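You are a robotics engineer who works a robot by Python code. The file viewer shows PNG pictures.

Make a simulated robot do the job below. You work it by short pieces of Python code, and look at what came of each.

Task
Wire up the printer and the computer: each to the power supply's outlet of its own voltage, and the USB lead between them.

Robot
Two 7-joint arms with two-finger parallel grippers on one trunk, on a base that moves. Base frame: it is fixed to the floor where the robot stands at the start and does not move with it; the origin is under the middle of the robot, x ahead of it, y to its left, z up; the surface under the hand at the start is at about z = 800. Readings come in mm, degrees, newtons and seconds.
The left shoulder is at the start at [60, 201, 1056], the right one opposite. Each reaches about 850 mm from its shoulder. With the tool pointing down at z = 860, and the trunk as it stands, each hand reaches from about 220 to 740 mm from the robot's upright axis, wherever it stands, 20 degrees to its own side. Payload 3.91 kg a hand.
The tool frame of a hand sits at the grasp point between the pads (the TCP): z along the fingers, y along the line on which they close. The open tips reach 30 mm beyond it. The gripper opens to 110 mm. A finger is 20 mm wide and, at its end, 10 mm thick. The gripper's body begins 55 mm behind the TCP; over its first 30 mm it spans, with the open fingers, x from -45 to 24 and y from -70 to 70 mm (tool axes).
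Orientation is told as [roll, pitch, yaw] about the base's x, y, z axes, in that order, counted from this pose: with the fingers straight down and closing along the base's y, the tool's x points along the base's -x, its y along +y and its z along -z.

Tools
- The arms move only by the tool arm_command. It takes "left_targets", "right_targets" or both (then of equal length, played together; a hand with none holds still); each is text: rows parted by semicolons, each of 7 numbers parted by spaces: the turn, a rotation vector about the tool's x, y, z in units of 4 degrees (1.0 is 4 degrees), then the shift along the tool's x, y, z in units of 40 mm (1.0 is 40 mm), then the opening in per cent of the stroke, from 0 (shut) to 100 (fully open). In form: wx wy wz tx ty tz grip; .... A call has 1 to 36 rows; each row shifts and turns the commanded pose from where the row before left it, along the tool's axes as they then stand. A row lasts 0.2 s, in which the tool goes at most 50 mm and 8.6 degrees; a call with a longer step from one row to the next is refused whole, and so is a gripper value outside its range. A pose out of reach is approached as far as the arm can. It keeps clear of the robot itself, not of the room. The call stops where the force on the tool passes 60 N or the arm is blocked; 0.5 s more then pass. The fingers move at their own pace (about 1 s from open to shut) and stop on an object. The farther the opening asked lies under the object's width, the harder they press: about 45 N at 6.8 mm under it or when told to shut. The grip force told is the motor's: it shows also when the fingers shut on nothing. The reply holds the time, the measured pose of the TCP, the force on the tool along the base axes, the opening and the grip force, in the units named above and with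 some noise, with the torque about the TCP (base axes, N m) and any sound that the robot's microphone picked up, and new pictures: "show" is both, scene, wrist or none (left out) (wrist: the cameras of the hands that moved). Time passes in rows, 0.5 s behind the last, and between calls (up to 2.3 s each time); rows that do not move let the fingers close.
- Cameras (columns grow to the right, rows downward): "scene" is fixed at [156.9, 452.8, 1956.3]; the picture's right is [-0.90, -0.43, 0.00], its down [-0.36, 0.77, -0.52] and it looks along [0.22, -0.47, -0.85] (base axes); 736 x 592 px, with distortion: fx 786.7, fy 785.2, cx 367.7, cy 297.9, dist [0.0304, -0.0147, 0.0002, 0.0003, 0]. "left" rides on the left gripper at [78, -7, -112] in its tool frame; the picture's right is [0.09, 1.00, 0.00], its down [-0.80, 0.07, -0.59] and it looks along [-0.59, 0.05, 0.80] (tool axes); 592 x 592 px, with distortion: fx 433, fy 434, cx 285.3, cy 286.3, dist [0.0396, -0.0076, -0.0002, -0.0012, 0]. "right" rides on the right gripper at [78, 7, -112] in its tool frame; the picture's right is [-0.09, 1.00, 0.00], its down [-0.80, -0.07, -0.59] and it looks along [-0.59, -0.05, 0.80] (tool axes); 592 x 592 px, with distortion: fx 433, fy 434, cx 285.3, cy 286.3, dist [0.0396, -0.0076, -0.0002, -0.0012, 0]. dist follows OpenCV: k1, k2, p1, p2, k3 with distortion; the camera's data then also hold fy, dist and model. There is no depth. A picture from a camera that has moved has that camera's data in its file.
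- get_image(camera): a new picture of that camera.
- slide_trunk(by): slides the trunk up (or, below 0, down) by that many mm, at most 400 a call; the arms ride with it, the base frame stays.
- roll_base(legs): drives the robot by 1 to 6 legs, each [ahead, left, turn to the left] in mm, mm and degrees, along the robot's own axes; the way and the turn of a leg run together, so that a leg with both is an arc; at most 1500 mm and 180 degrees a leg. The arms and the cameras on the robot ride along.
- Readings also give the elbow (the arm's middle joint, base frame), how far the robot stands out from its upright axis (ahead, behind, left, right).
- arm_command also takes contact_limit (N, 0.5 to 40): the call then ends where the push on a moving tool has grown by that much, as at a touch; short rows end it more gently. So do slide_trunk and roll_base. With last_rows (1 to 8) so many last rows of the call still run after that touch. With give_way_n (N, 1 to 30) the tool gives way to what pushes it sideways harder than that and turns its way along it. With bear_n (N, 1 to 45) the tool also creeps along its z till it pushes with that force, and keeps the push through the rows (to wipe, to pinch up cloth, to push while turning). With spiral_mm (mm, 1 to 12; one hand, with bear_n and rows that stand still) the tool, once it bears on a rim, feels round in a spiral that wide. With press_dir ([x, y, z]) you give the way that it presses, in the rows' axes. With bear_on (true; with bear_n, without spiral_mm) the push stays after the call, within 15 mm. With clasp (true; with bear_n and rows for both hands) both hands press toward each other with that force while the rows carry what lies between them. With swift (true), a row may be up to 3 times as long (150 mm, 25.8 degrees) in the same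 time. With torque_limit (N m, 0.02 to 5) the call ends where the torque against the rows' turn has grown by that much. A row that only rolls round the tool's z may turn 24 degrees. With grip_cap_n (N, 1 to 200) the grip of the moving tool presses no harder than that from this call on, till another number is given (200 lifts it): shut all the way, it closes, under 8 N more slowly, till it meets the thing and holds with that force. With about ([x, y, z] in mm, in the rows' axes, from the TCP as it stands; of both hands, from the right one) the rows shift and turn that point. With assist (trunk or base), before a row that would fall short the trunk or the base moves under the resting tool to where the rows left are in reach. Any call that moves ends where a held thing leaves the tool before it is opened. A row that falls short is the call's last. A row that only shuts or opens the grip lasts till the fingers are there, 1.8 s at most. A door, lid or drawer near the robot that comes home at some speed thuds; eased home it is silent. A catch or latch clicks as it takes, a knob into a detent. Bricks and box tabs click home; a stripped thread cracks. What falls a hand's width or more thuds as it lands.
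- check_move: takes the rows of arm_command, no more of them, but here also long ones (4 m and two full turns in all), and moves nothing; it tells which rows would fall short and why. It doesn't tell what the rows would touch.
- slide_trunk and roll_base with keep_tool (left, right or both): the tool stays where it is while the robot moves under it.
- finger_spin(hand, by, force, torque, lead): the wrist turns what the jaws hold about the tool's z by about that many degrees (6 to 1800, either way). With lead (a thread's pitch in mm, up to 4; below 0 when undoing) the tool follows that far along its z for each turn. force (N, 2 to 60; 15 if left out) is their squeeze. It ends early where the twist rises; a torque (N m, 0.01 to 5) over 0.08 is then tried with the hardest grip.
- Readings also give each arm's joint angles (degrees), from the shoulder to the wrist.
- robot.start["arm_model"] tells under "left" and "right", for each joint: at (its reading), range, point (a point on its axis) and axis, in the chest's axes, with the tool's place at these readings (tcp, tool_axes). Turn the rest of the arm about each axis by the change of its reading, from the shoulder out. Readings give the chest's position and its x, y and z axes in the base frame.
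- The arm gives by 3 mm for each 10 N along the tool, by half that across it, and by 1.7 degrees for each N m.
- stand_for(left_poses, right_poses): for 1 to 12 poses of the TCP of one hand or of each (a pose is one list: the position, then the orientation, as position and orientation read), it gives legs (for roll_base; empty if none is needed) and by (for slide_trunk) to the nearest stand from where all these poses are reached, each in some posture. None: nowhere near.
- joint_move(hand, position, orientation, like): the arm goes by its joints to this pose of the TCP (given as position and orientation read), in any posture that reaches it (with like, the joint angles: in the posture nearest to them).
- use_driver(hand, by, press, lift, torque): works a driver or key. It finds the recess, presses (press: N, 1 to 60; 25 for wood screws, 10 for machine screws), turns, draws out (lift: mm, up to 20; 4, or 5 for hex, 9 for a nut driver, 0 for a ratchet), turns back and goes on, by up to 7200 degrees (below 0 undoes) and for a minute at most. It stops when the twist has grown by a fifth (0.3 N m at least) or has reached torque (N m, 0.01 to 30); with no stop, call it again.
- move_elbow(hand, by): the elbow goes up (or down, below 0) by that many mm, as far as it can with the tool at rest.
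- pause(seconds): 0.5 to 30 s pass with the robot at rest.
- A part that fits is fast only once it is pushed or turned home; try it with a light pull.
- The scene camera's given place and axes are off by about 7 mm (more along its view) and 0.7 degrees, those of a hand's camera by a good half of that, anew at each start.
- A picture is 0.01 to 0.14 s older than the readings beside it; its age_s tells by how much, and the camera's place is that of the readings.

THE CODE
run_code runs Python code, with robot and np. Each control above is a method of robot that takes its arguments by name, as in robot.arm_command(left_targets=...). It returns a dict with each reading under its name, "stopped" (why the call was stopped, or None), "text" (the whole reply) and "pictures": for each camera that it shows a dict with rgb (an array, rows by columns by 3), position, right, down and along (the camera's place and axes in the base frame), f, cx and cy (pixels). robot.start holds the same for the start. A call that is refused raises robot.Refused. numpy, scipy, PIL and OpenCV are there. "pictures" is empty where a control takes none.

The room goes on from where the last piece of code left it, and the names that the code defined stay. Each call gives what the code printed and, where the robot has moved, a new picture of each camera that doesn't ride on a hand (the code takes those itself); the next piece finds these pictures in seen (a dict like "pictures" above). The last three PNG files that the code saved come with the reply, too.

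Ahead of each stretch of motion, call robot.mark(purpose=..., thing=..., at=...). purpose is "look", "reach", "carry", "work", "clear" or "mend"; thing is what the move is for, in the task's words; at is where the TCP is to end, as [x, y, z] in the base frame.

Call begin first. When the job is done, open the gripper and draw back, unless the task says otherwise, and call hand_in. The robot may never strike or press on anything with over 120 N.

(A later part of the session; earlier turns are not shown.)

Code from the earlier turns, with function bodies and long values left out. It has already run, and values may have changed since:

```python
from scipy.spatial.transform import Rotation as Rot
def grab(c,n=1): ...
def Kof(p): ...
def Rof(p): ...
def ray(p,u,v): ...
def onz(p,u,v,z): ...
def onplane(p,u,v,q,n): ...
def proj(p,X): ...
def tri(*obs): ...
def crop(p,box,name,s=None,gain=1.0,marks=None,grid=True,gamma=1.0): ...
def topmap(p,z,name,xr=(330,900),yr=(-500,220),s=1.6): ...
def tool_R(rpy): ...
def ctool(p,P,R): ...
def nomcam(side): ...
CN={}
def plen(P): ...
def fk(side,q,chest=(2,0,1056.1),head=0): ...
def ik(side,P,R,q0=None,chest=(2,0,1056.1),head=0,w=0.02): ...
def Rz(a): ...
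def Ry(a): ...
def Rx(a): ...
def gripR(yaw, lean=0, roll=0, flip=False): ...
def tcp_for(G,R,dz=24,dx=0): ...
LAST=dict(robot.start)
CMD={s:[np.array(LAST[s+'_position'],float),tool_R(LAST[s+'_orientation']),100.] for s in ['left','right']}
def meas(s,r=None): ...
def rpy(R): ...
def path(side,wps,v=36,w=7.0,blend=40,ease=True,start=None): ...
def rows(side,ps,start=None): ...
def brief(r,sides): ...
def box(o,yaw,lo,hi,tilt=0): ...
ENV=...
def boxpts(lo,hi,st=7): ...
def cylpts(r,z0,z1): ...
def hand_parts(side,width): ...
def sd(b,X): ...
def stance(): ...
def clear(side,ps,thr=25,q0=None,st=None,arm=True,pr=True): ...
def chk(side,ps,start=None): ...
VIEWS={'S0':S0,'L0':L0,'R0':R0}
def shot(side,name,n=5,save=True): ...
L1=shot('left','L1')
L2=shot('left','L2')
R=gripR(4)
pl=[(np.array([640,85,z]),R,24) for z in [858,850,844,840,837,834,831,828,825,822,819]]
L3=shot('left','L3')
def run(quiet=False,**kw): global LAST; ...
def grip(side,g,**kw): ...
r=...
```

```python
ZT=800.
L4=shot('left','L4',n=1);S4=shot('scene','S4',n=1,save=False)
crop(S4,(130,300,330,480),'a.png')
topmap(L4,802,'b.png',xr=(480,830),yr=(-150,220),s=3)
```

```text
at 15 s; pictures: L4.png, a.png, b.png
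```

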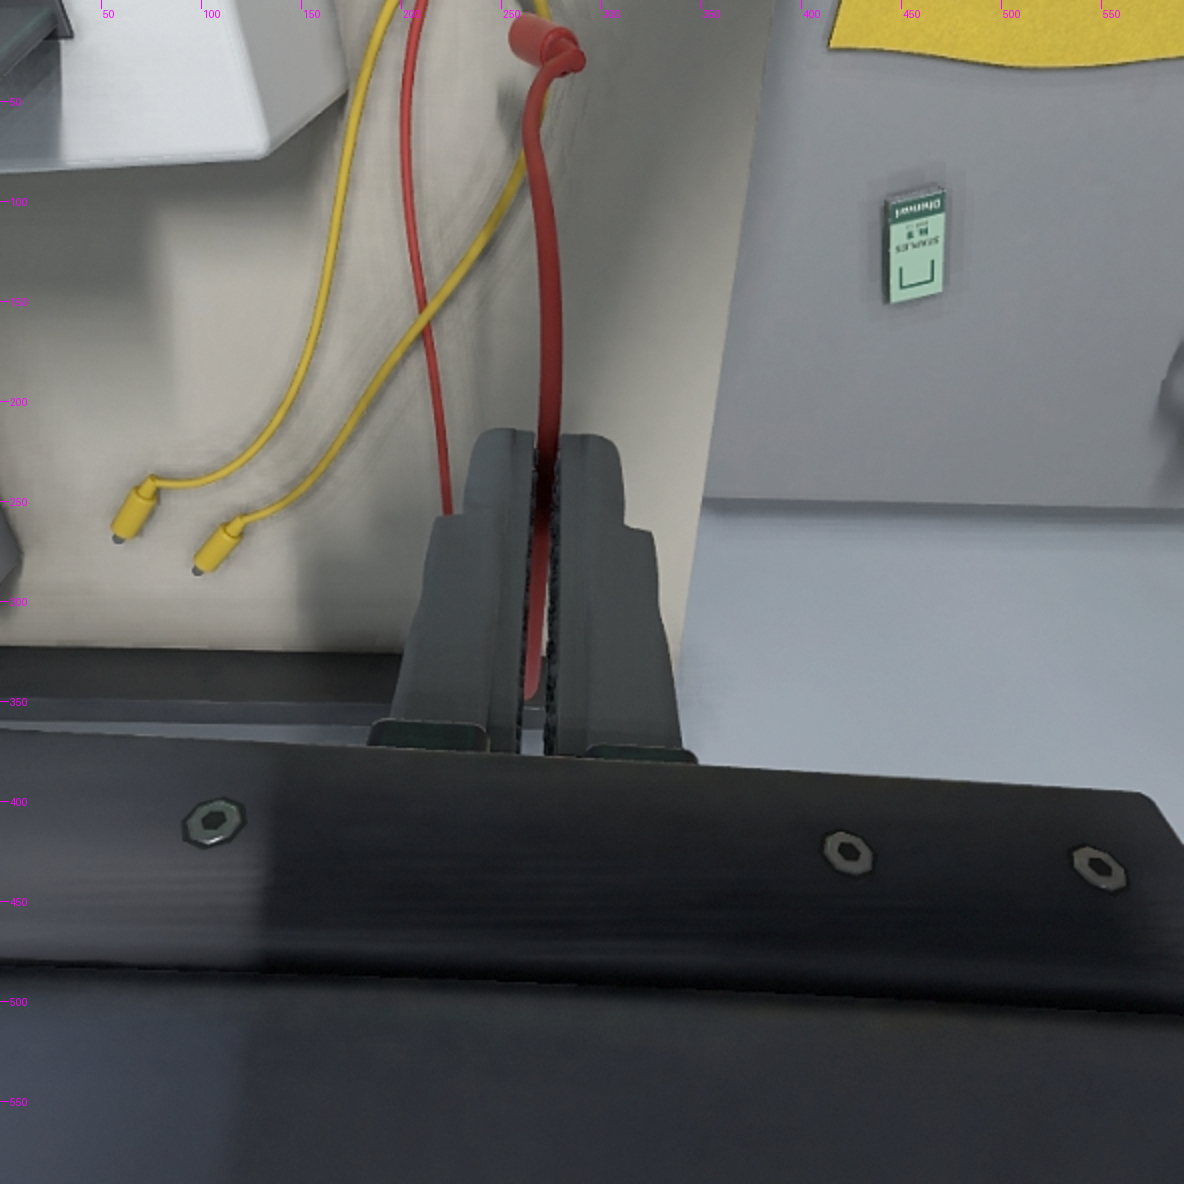

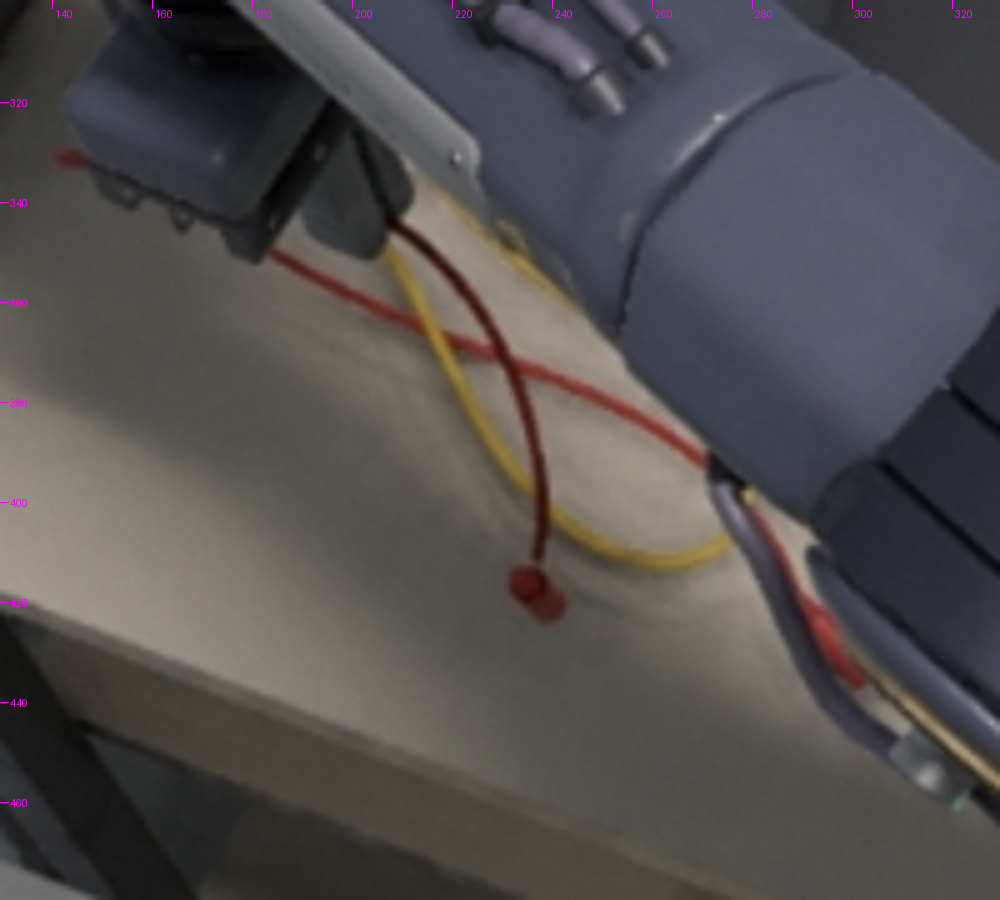

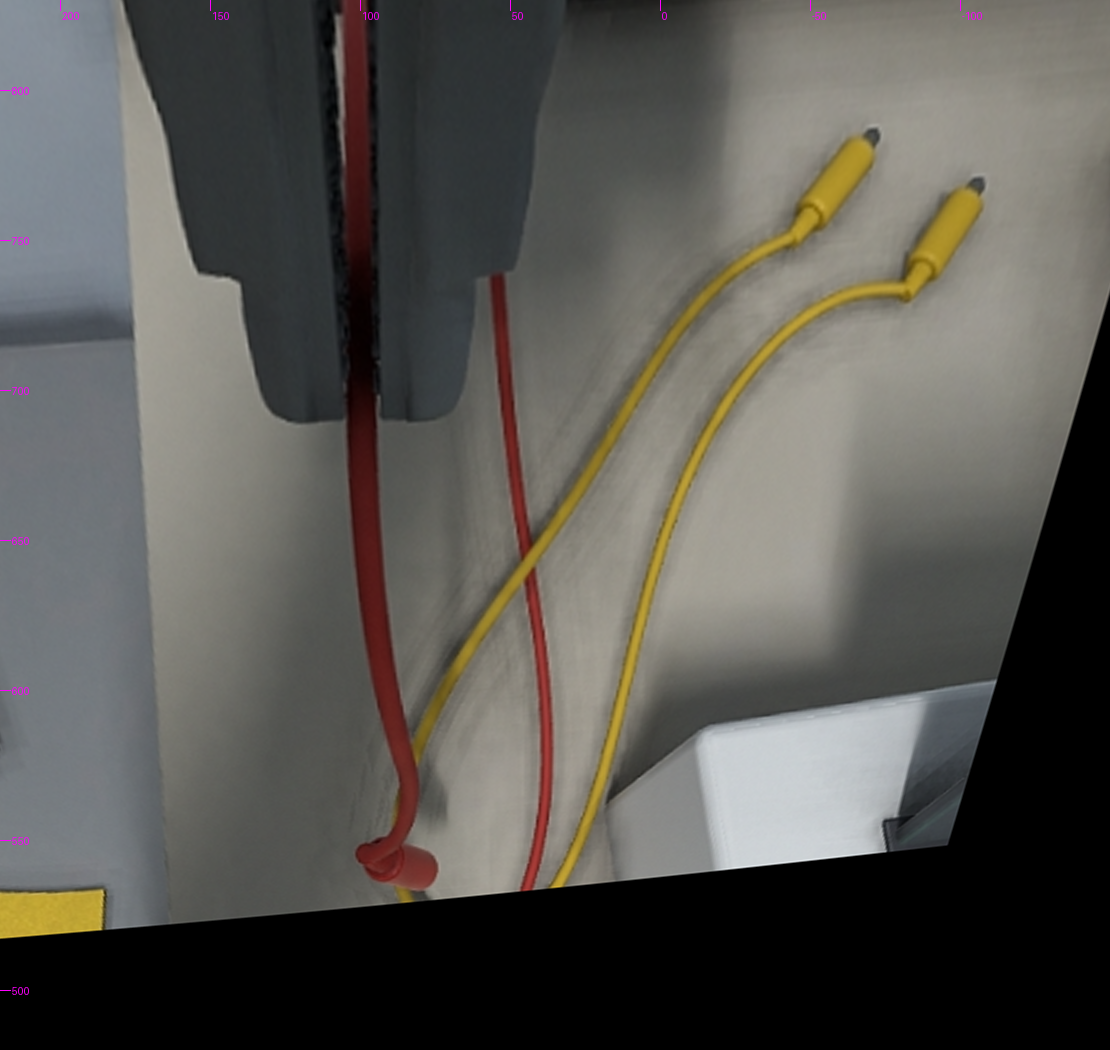

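```python
r=robot.pause(seconds=8);LAST=r
for i in range(6):
    p=grab('left');a=p['rgb'].astype(int)[0:60,225:340]
    m=(a[...,0]>1.8*a[...,1])&(a[...,0]>70)
    ys,xs=np.nonzero(m);print(xs.mean()+225,ys.mean(),len(xs))
L4=shot('left','L4',n=1);S4=shot('scene','S4',n=1,save=False)
crop(S4,(130,300,330,480),'a.png')
```

```text
297.64155844155846 41.371428571428574 385
293.8 39.802564102564105 390
295.82553191489365 39.85531914893617 470
292.22727272727275 39.29829545454545 352
294.089588377724 39.48910411622276 413
294.3706293706294 39.60839160839161 429
at 26 s; pictures: scene, L4.png, a.png
```

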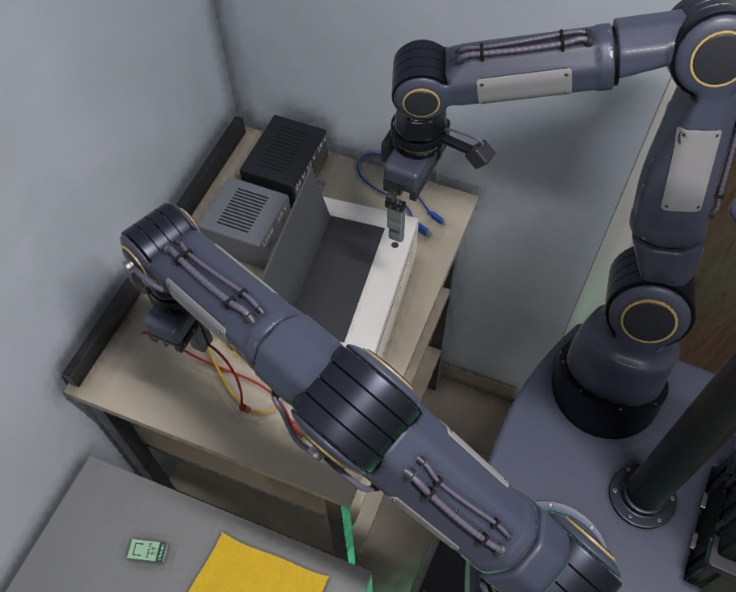

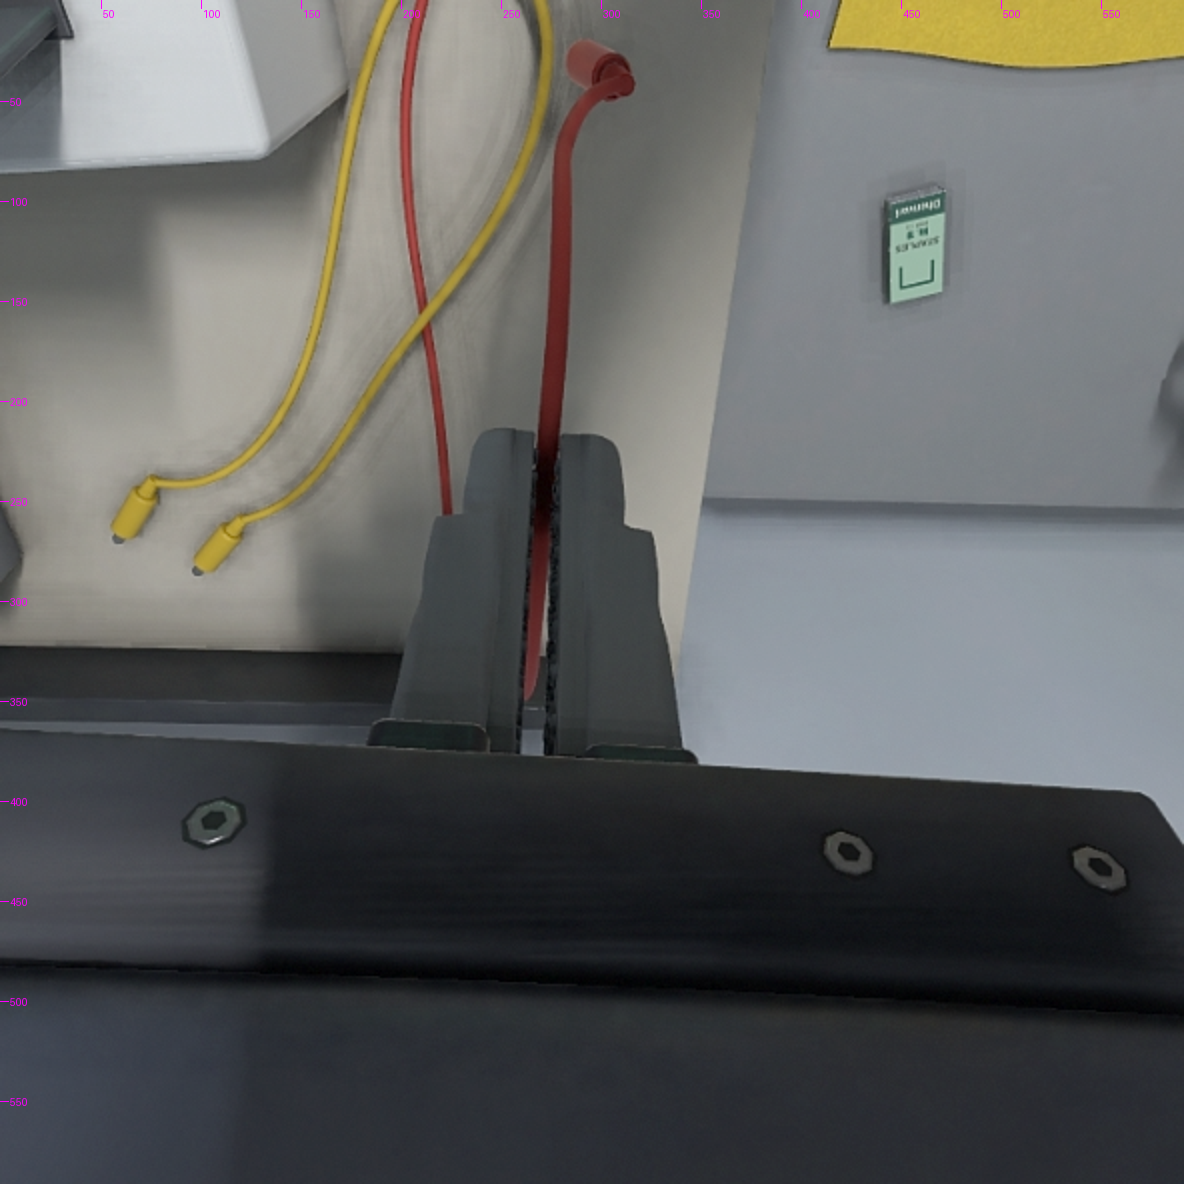

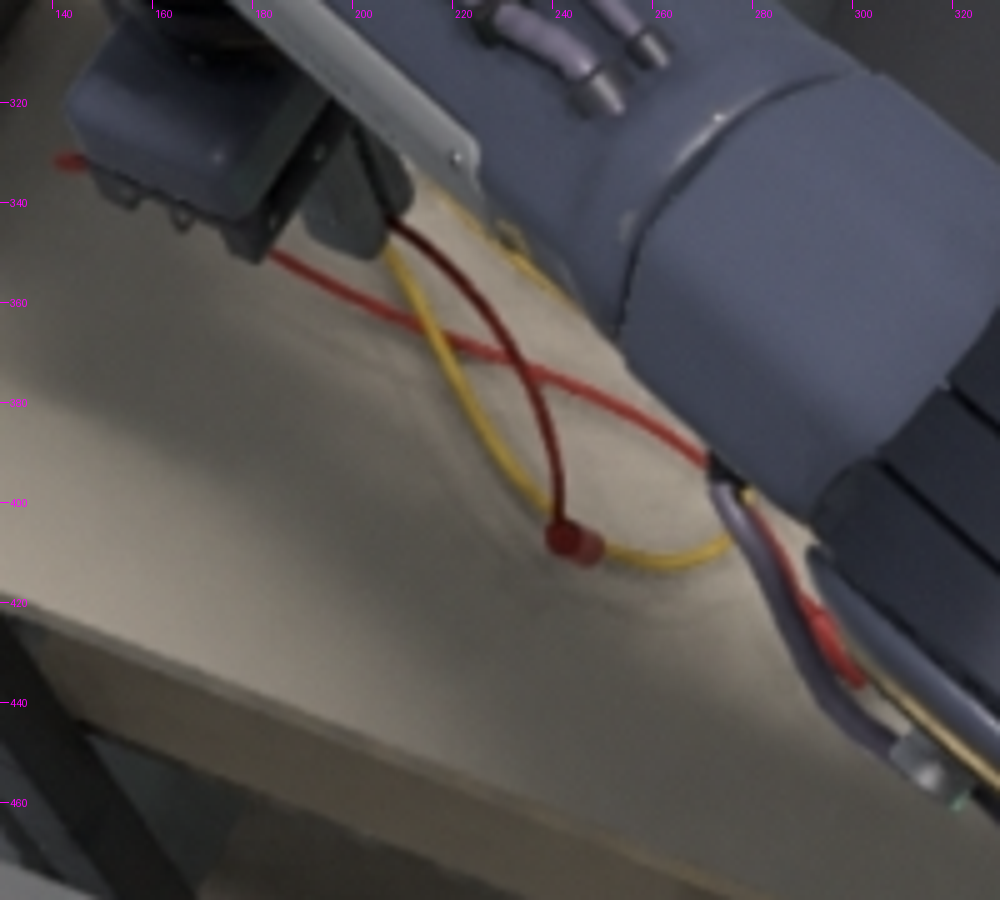

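```python
for k,b in list(ENV.items()):
    if k in('table','printer','comp','psu','ledge'):
        o,R_,lo,hi=b;o=o.copy();o[2]=800;hi=hi.copy()
        if k!='table':hi[2]+=8
        ENV[k]=(o,R_,lo,hi)
robot.mark(purpose='carry',thing='red power lead: lay its tail beside the yellow loop',at=[682,126,832])
pl=path('left',[((562,117,1030),gripR(6),0),((572,120,985),gripR(9),0),((630,124,910),gripR(13),0),((672,126,850),gripR(15),0),((682,126,832),gripR(15),0)],v=14,blend=20)
clear('left',pl);chk('left',pl)
r=run(left=pl)
L5=shot('left','L5',n=1);S5=shot('scene','S5',n=1,save=False)
crop(S5,(100,280,330,480),'a.png')
```

```text
21 rows; clear: {('fing', 'table'): (2.0, 20)} 
  q_end [ -7.  80.  -6.  30. -15.  73.  26.] ikerr 0.0
check: every row is in reach
t 30.4 stopped: None
left P [682.2, 127.4, 832.9] rpy [0.4, -0.3, 14.9] F [0.8, 0.5, 0.2] T [0.02, 0.0, -0.03] w 3.1 gf 20.7 
  q [-7.9, 78.0, -6.6, 33.2, -14.6, 71.4, 26.1] elbow [389.6, 183.5, 1137.3] cmd [682. 126. 832.] [ 0.  0. 15.]
  > left joints allow a turn about the tool's z of: [200.0, -150.0]
at 31 s; pictures: scene, L5.png, a.png
```

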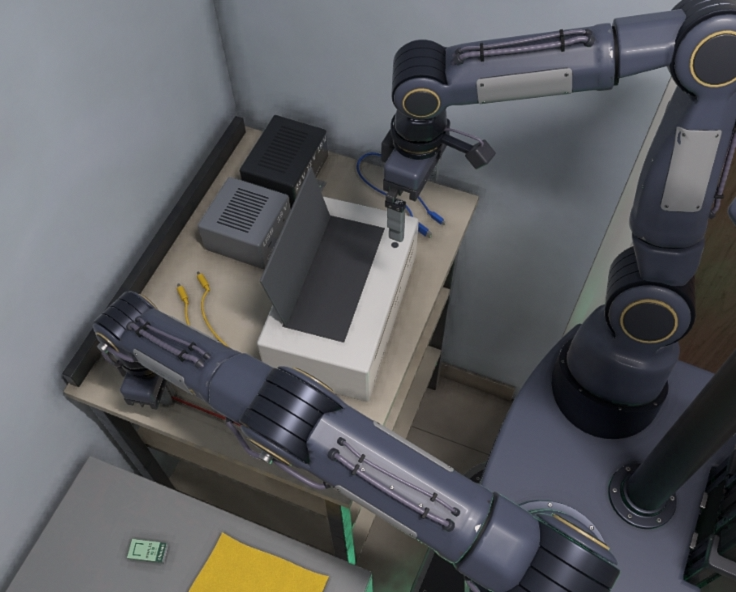

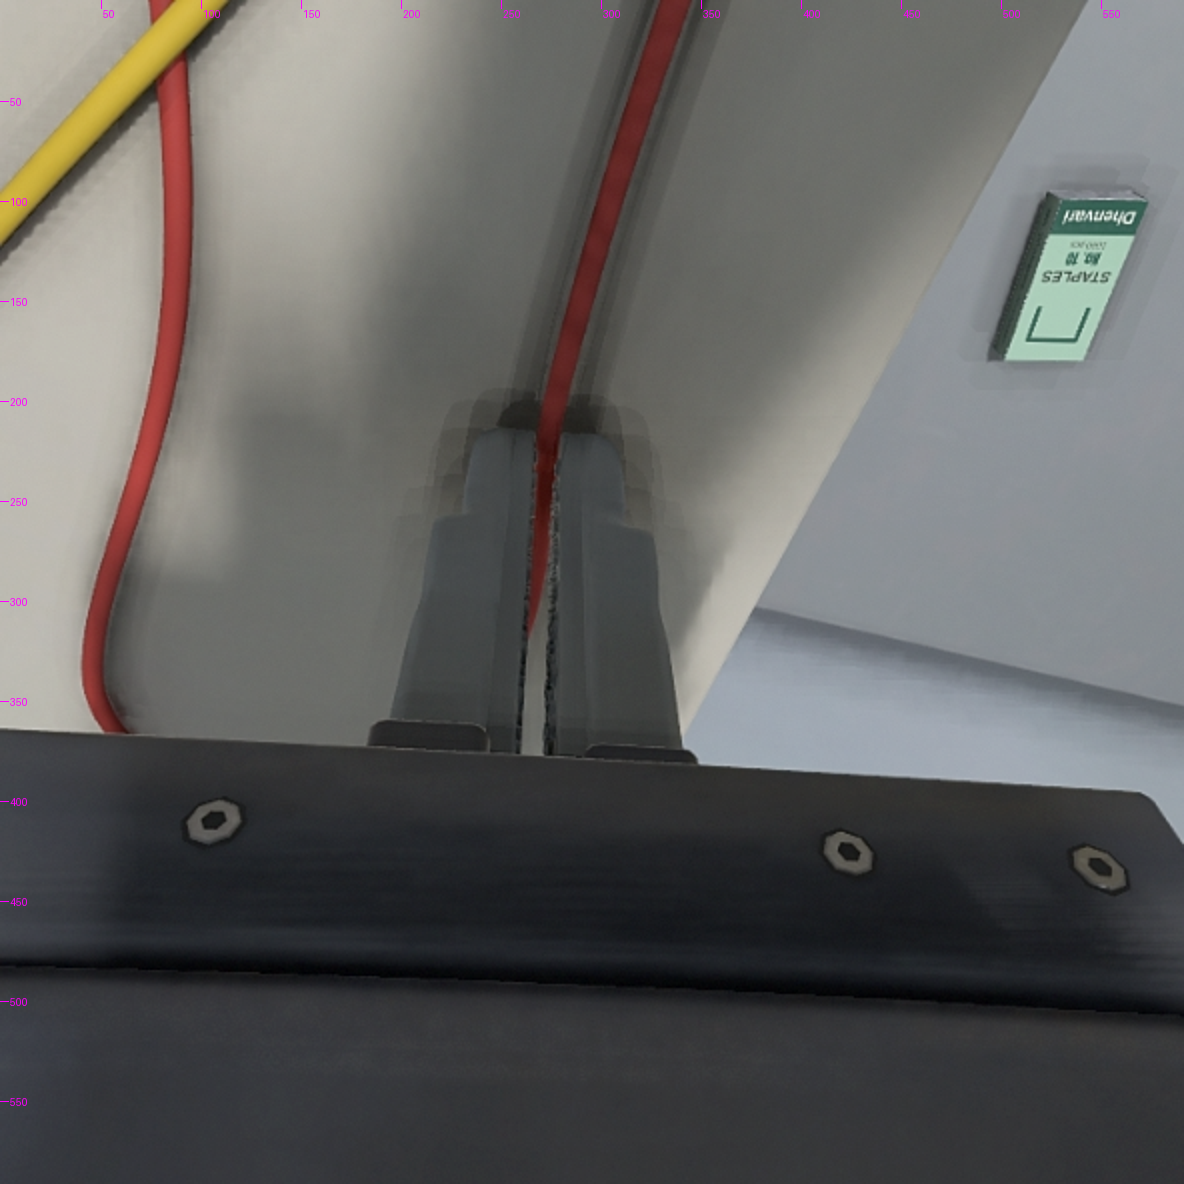

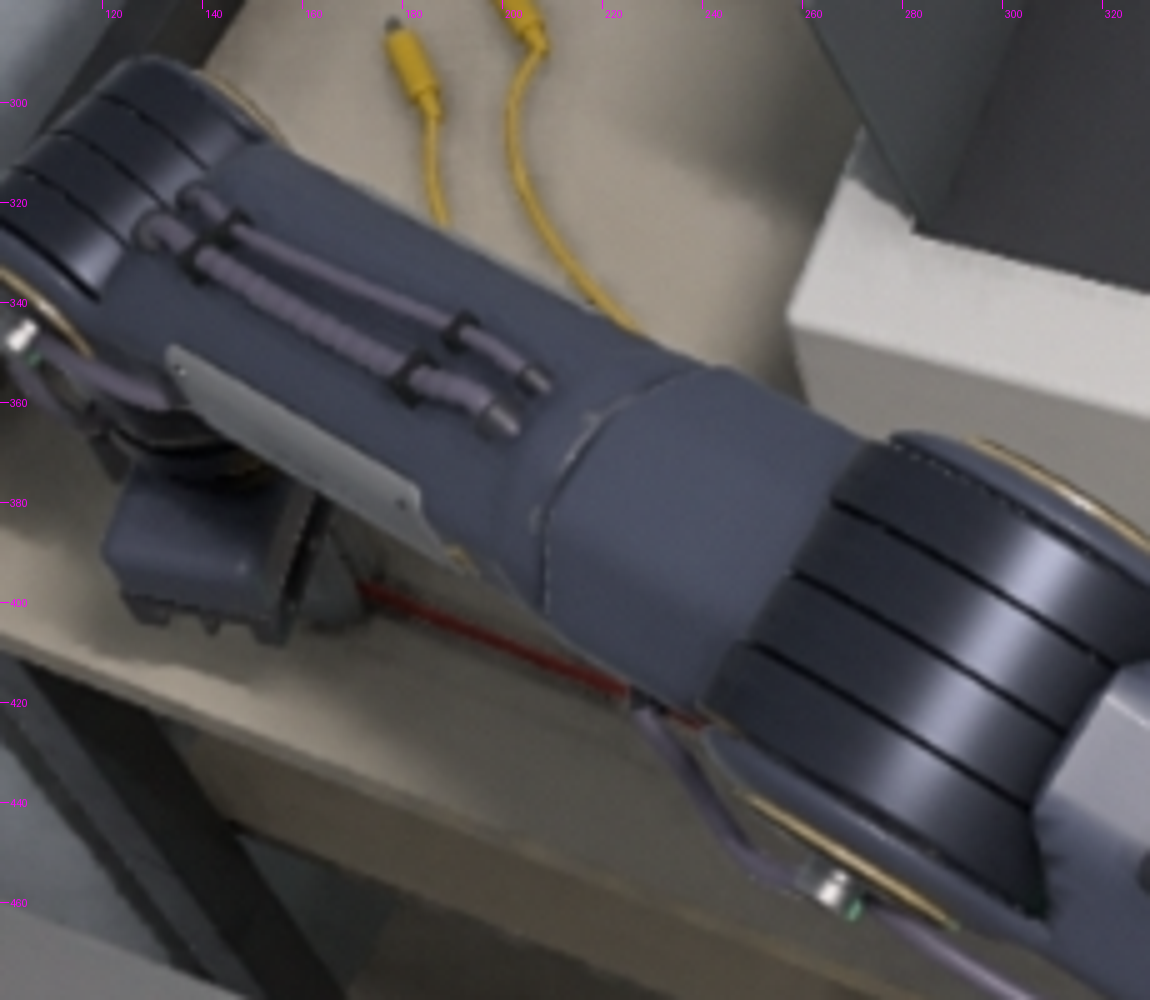

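```python
robot.mark(purpose='clear',thing='red power lead',at=[675,125,880])
r=grip('left',25,quiet=True,grip_cap_n=200)
robot.mark(purpose='reach',thing='red power lead: plug for the printer',at=[478,88,832])
pl=path('left',[((675,125,885),gripR(8),30),((590,110,965),gripR(-90,-5),60)])
clear('left',pl);chk('left',pl)
r=run(left=pl)
L6=shot('left','L6');S6=shot('scene','S6',save=False)
topmap(L6,804,'b.png',xr=(380,830),yr=(-250,220),s=2.4)
```

```text
17 rows; clear: {('fing', 'table'): (17.6, 0)} 
  q_end [ -4.  51.  15.  65. -28.  71. -66.] ikerr 0.0
check: every row is in reach
t 35.8 stopped: None
left P [587.9, 109.6, 966.0] rpy [0.2, -5.1, -90.3] F [-0.5, -1.3, 0.0] T [0.03, -0.04, 0.04] w 66.3 gf 0.2 
  q [-4.1, 50.1, 14.3, 66.8, -27.4, 69.8, -65.7] elbow [318.7, 258.8, 1266.9] cmd [590. 110. 965.] [  0.  -5. -90.]
  > left joints allow a turn about the tool's z of: [120.0, -280.0]
at 36 s; pictures: scene, L6.png, b.png
```

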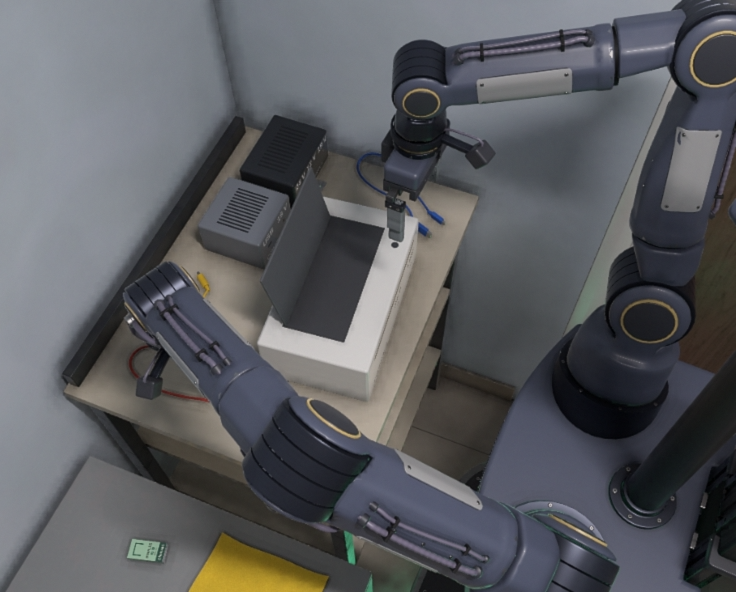

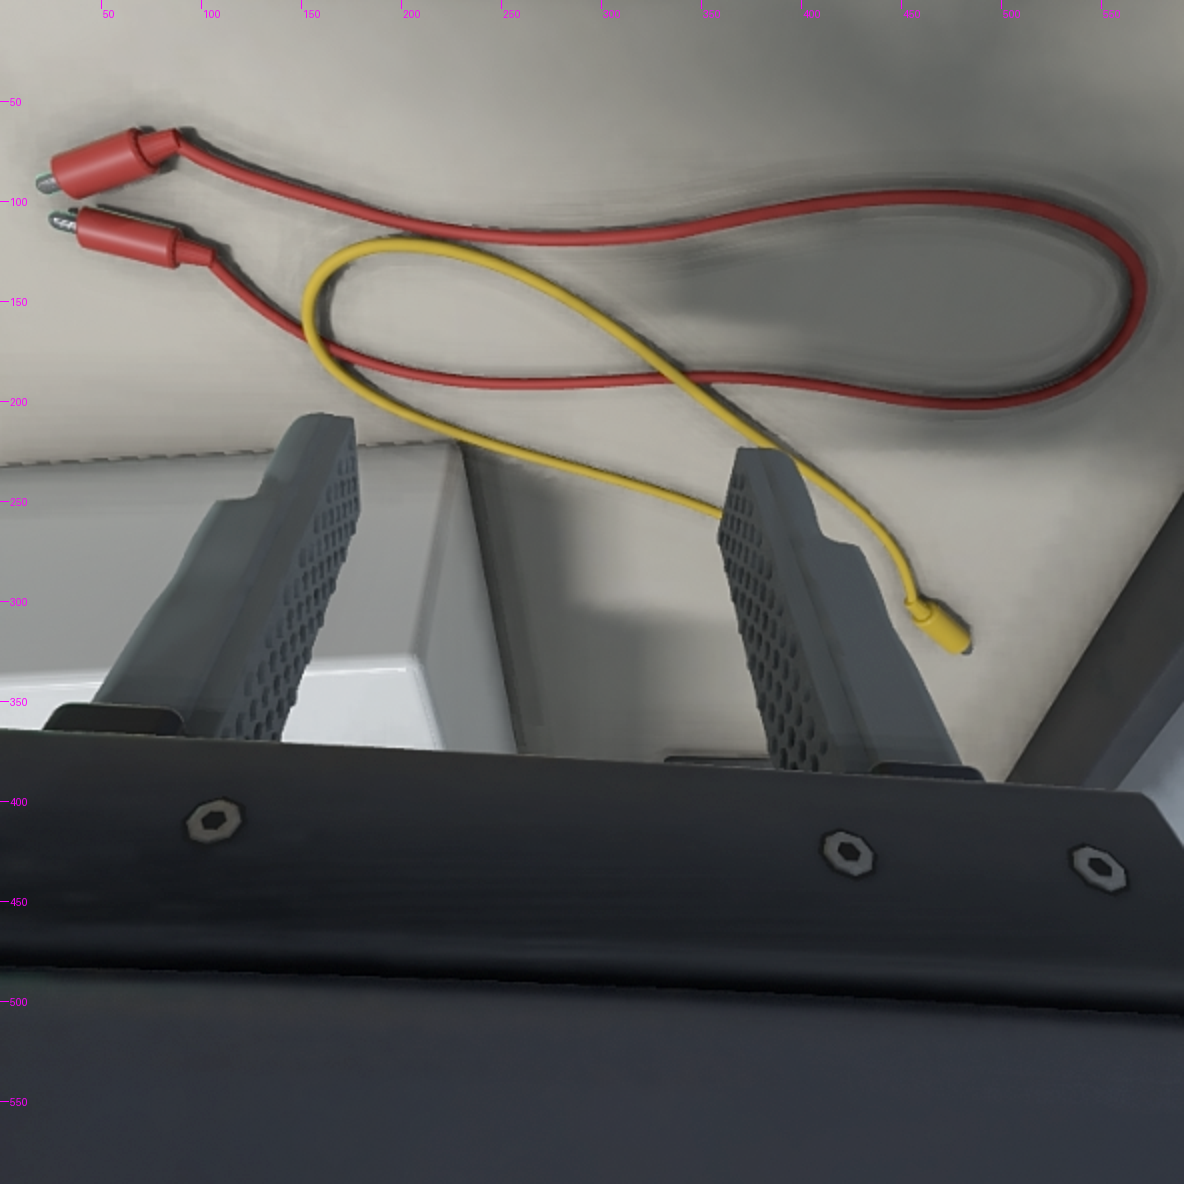

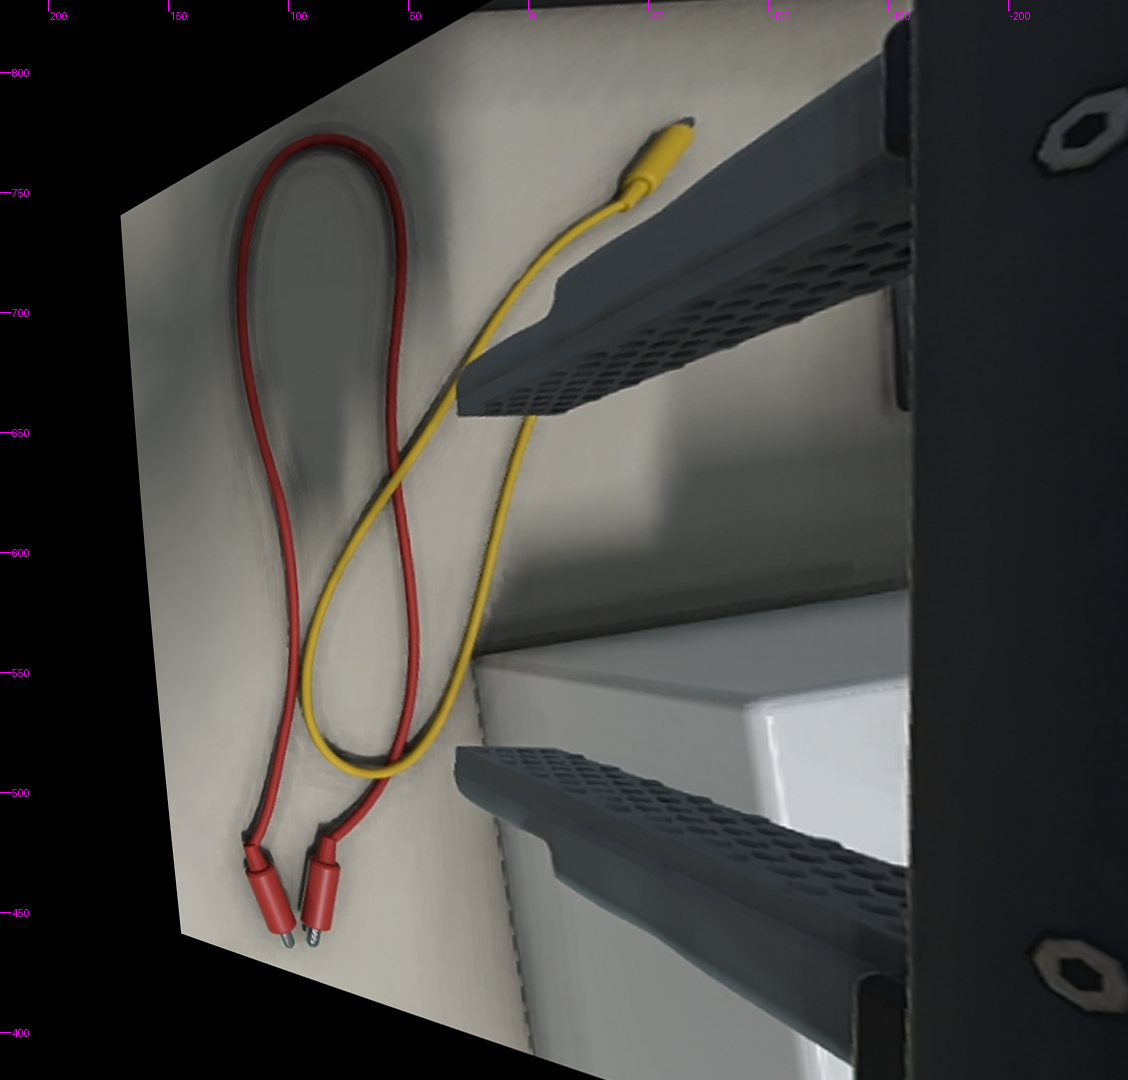

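```python
def tcp_tip(T,R): return np.array(T,float)-30*R[:,2]
R=gripR(171,-15)
pl=path('left',[(tcp_tip((510,92,900),gripR(-150,-12)),gripR(-150,-12),45),(tcp_tip((484,84,850),R),R,36)])
clear('left',pl);chk('left',pl)
r=run(left=pl)
L7=shot('left','L7');S7=shot('scene','S7',save=False)
```

```text
16 rows; clear: {('body', 'printer'): (10.2, 15)} 
  q_end [   4.   59.   30.   79.  -43.   77. -146.] ikerr 0.0
check: every row is in reach
t 39.4 stopped: None
left P [488.7, 82.7, 878.9] rpy [0.1, -15.0, 171.1] F [0.3, -0.3, 0.2] T [-0.01, 0.03, -0.02] w 40.1 gf 0.0 
  q [4.2, 58.7, 31.7, 80.4, -43.5, 76.5, -145.0] elbow [348.4, 279.8, 1211.1] cmd [491.7  82.8 879. ] [ -0. -15. 171.]
  > left joints allow a turn about the tool's z of: [30.0, -360.0]
at 39 s; pictures: scene, L7.png
```

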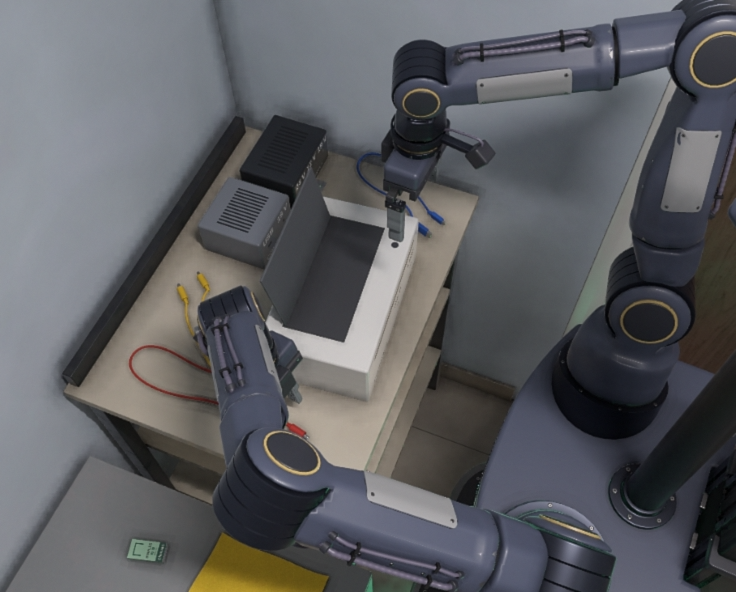

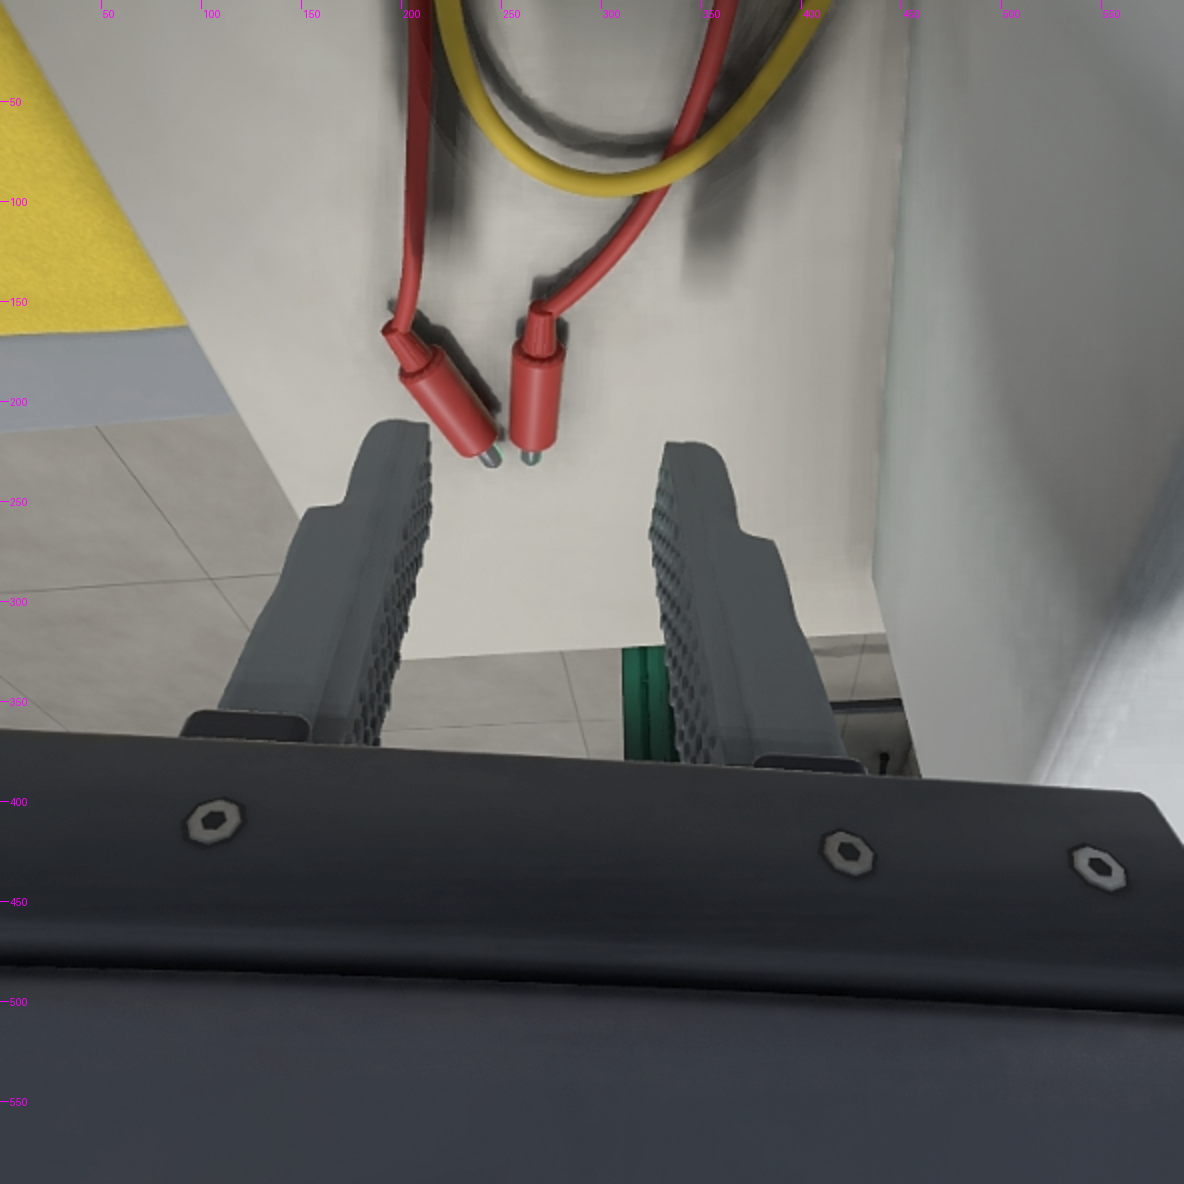

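```python
for n in ['L1','L2','L3','L5','L6','L7']:
    p=VIEWS[n];Rt=Rof(p)@Rof(CN['left']).T
    print(n,'cmd',p['cmd'][0],'meas',p['meas'][0],'pic',p['position']-Rt@CN['left']['position'],rpy(Rt).round(2),rpy(p['meas'][1]))
crop(L6,(10,50,120,150),'a.png')
crop(L7,(180,140,300,245),'b.png')
```

```text
L1 cmd [ 550.  110. 1000.] meas [ 549.1  109.4 1001.2] pic [ 550.4  110.  1000.9] [-0.1 -0.1  0. ] [0. 0. 0.]
L2 cmd [640.  84. 868.] meas [639.   83.  868.7] pic [638.7  84.2 867.6] [0.1 0.2 4.2] [0.2 0.2 4.1]
L3 cmd [638.5  84.4 829.6] meas [638.5  84.4 829.6] pic [639.8  84.2 828.8] [-0.   0.1  4.1] [0.1 0.1 4.1]
L5 cmd [682. 126. 832.] meas [682.2 127.4 832.9] pic [681.5 126.3 831.9] [ 0.1 -0.3 14.9] [ 0.4 -0.3 14.9]
L6 cmd [590. 110. 965.] meas [587.9 109.6 966. ] pic [589.8 110.4 964.6] [  0.2  -5.  -90.2] [  0.2  -5.1 -90.3]
L7 cmd [491.7  82.8 879. ] meas [488.7  82.7 878.9] pic [490.6  83.2 876.9] [ -0.2 -14.9 171.1] [  0.1 -15.  171.1]
at 39 s; pictures: a.png, b.png
```

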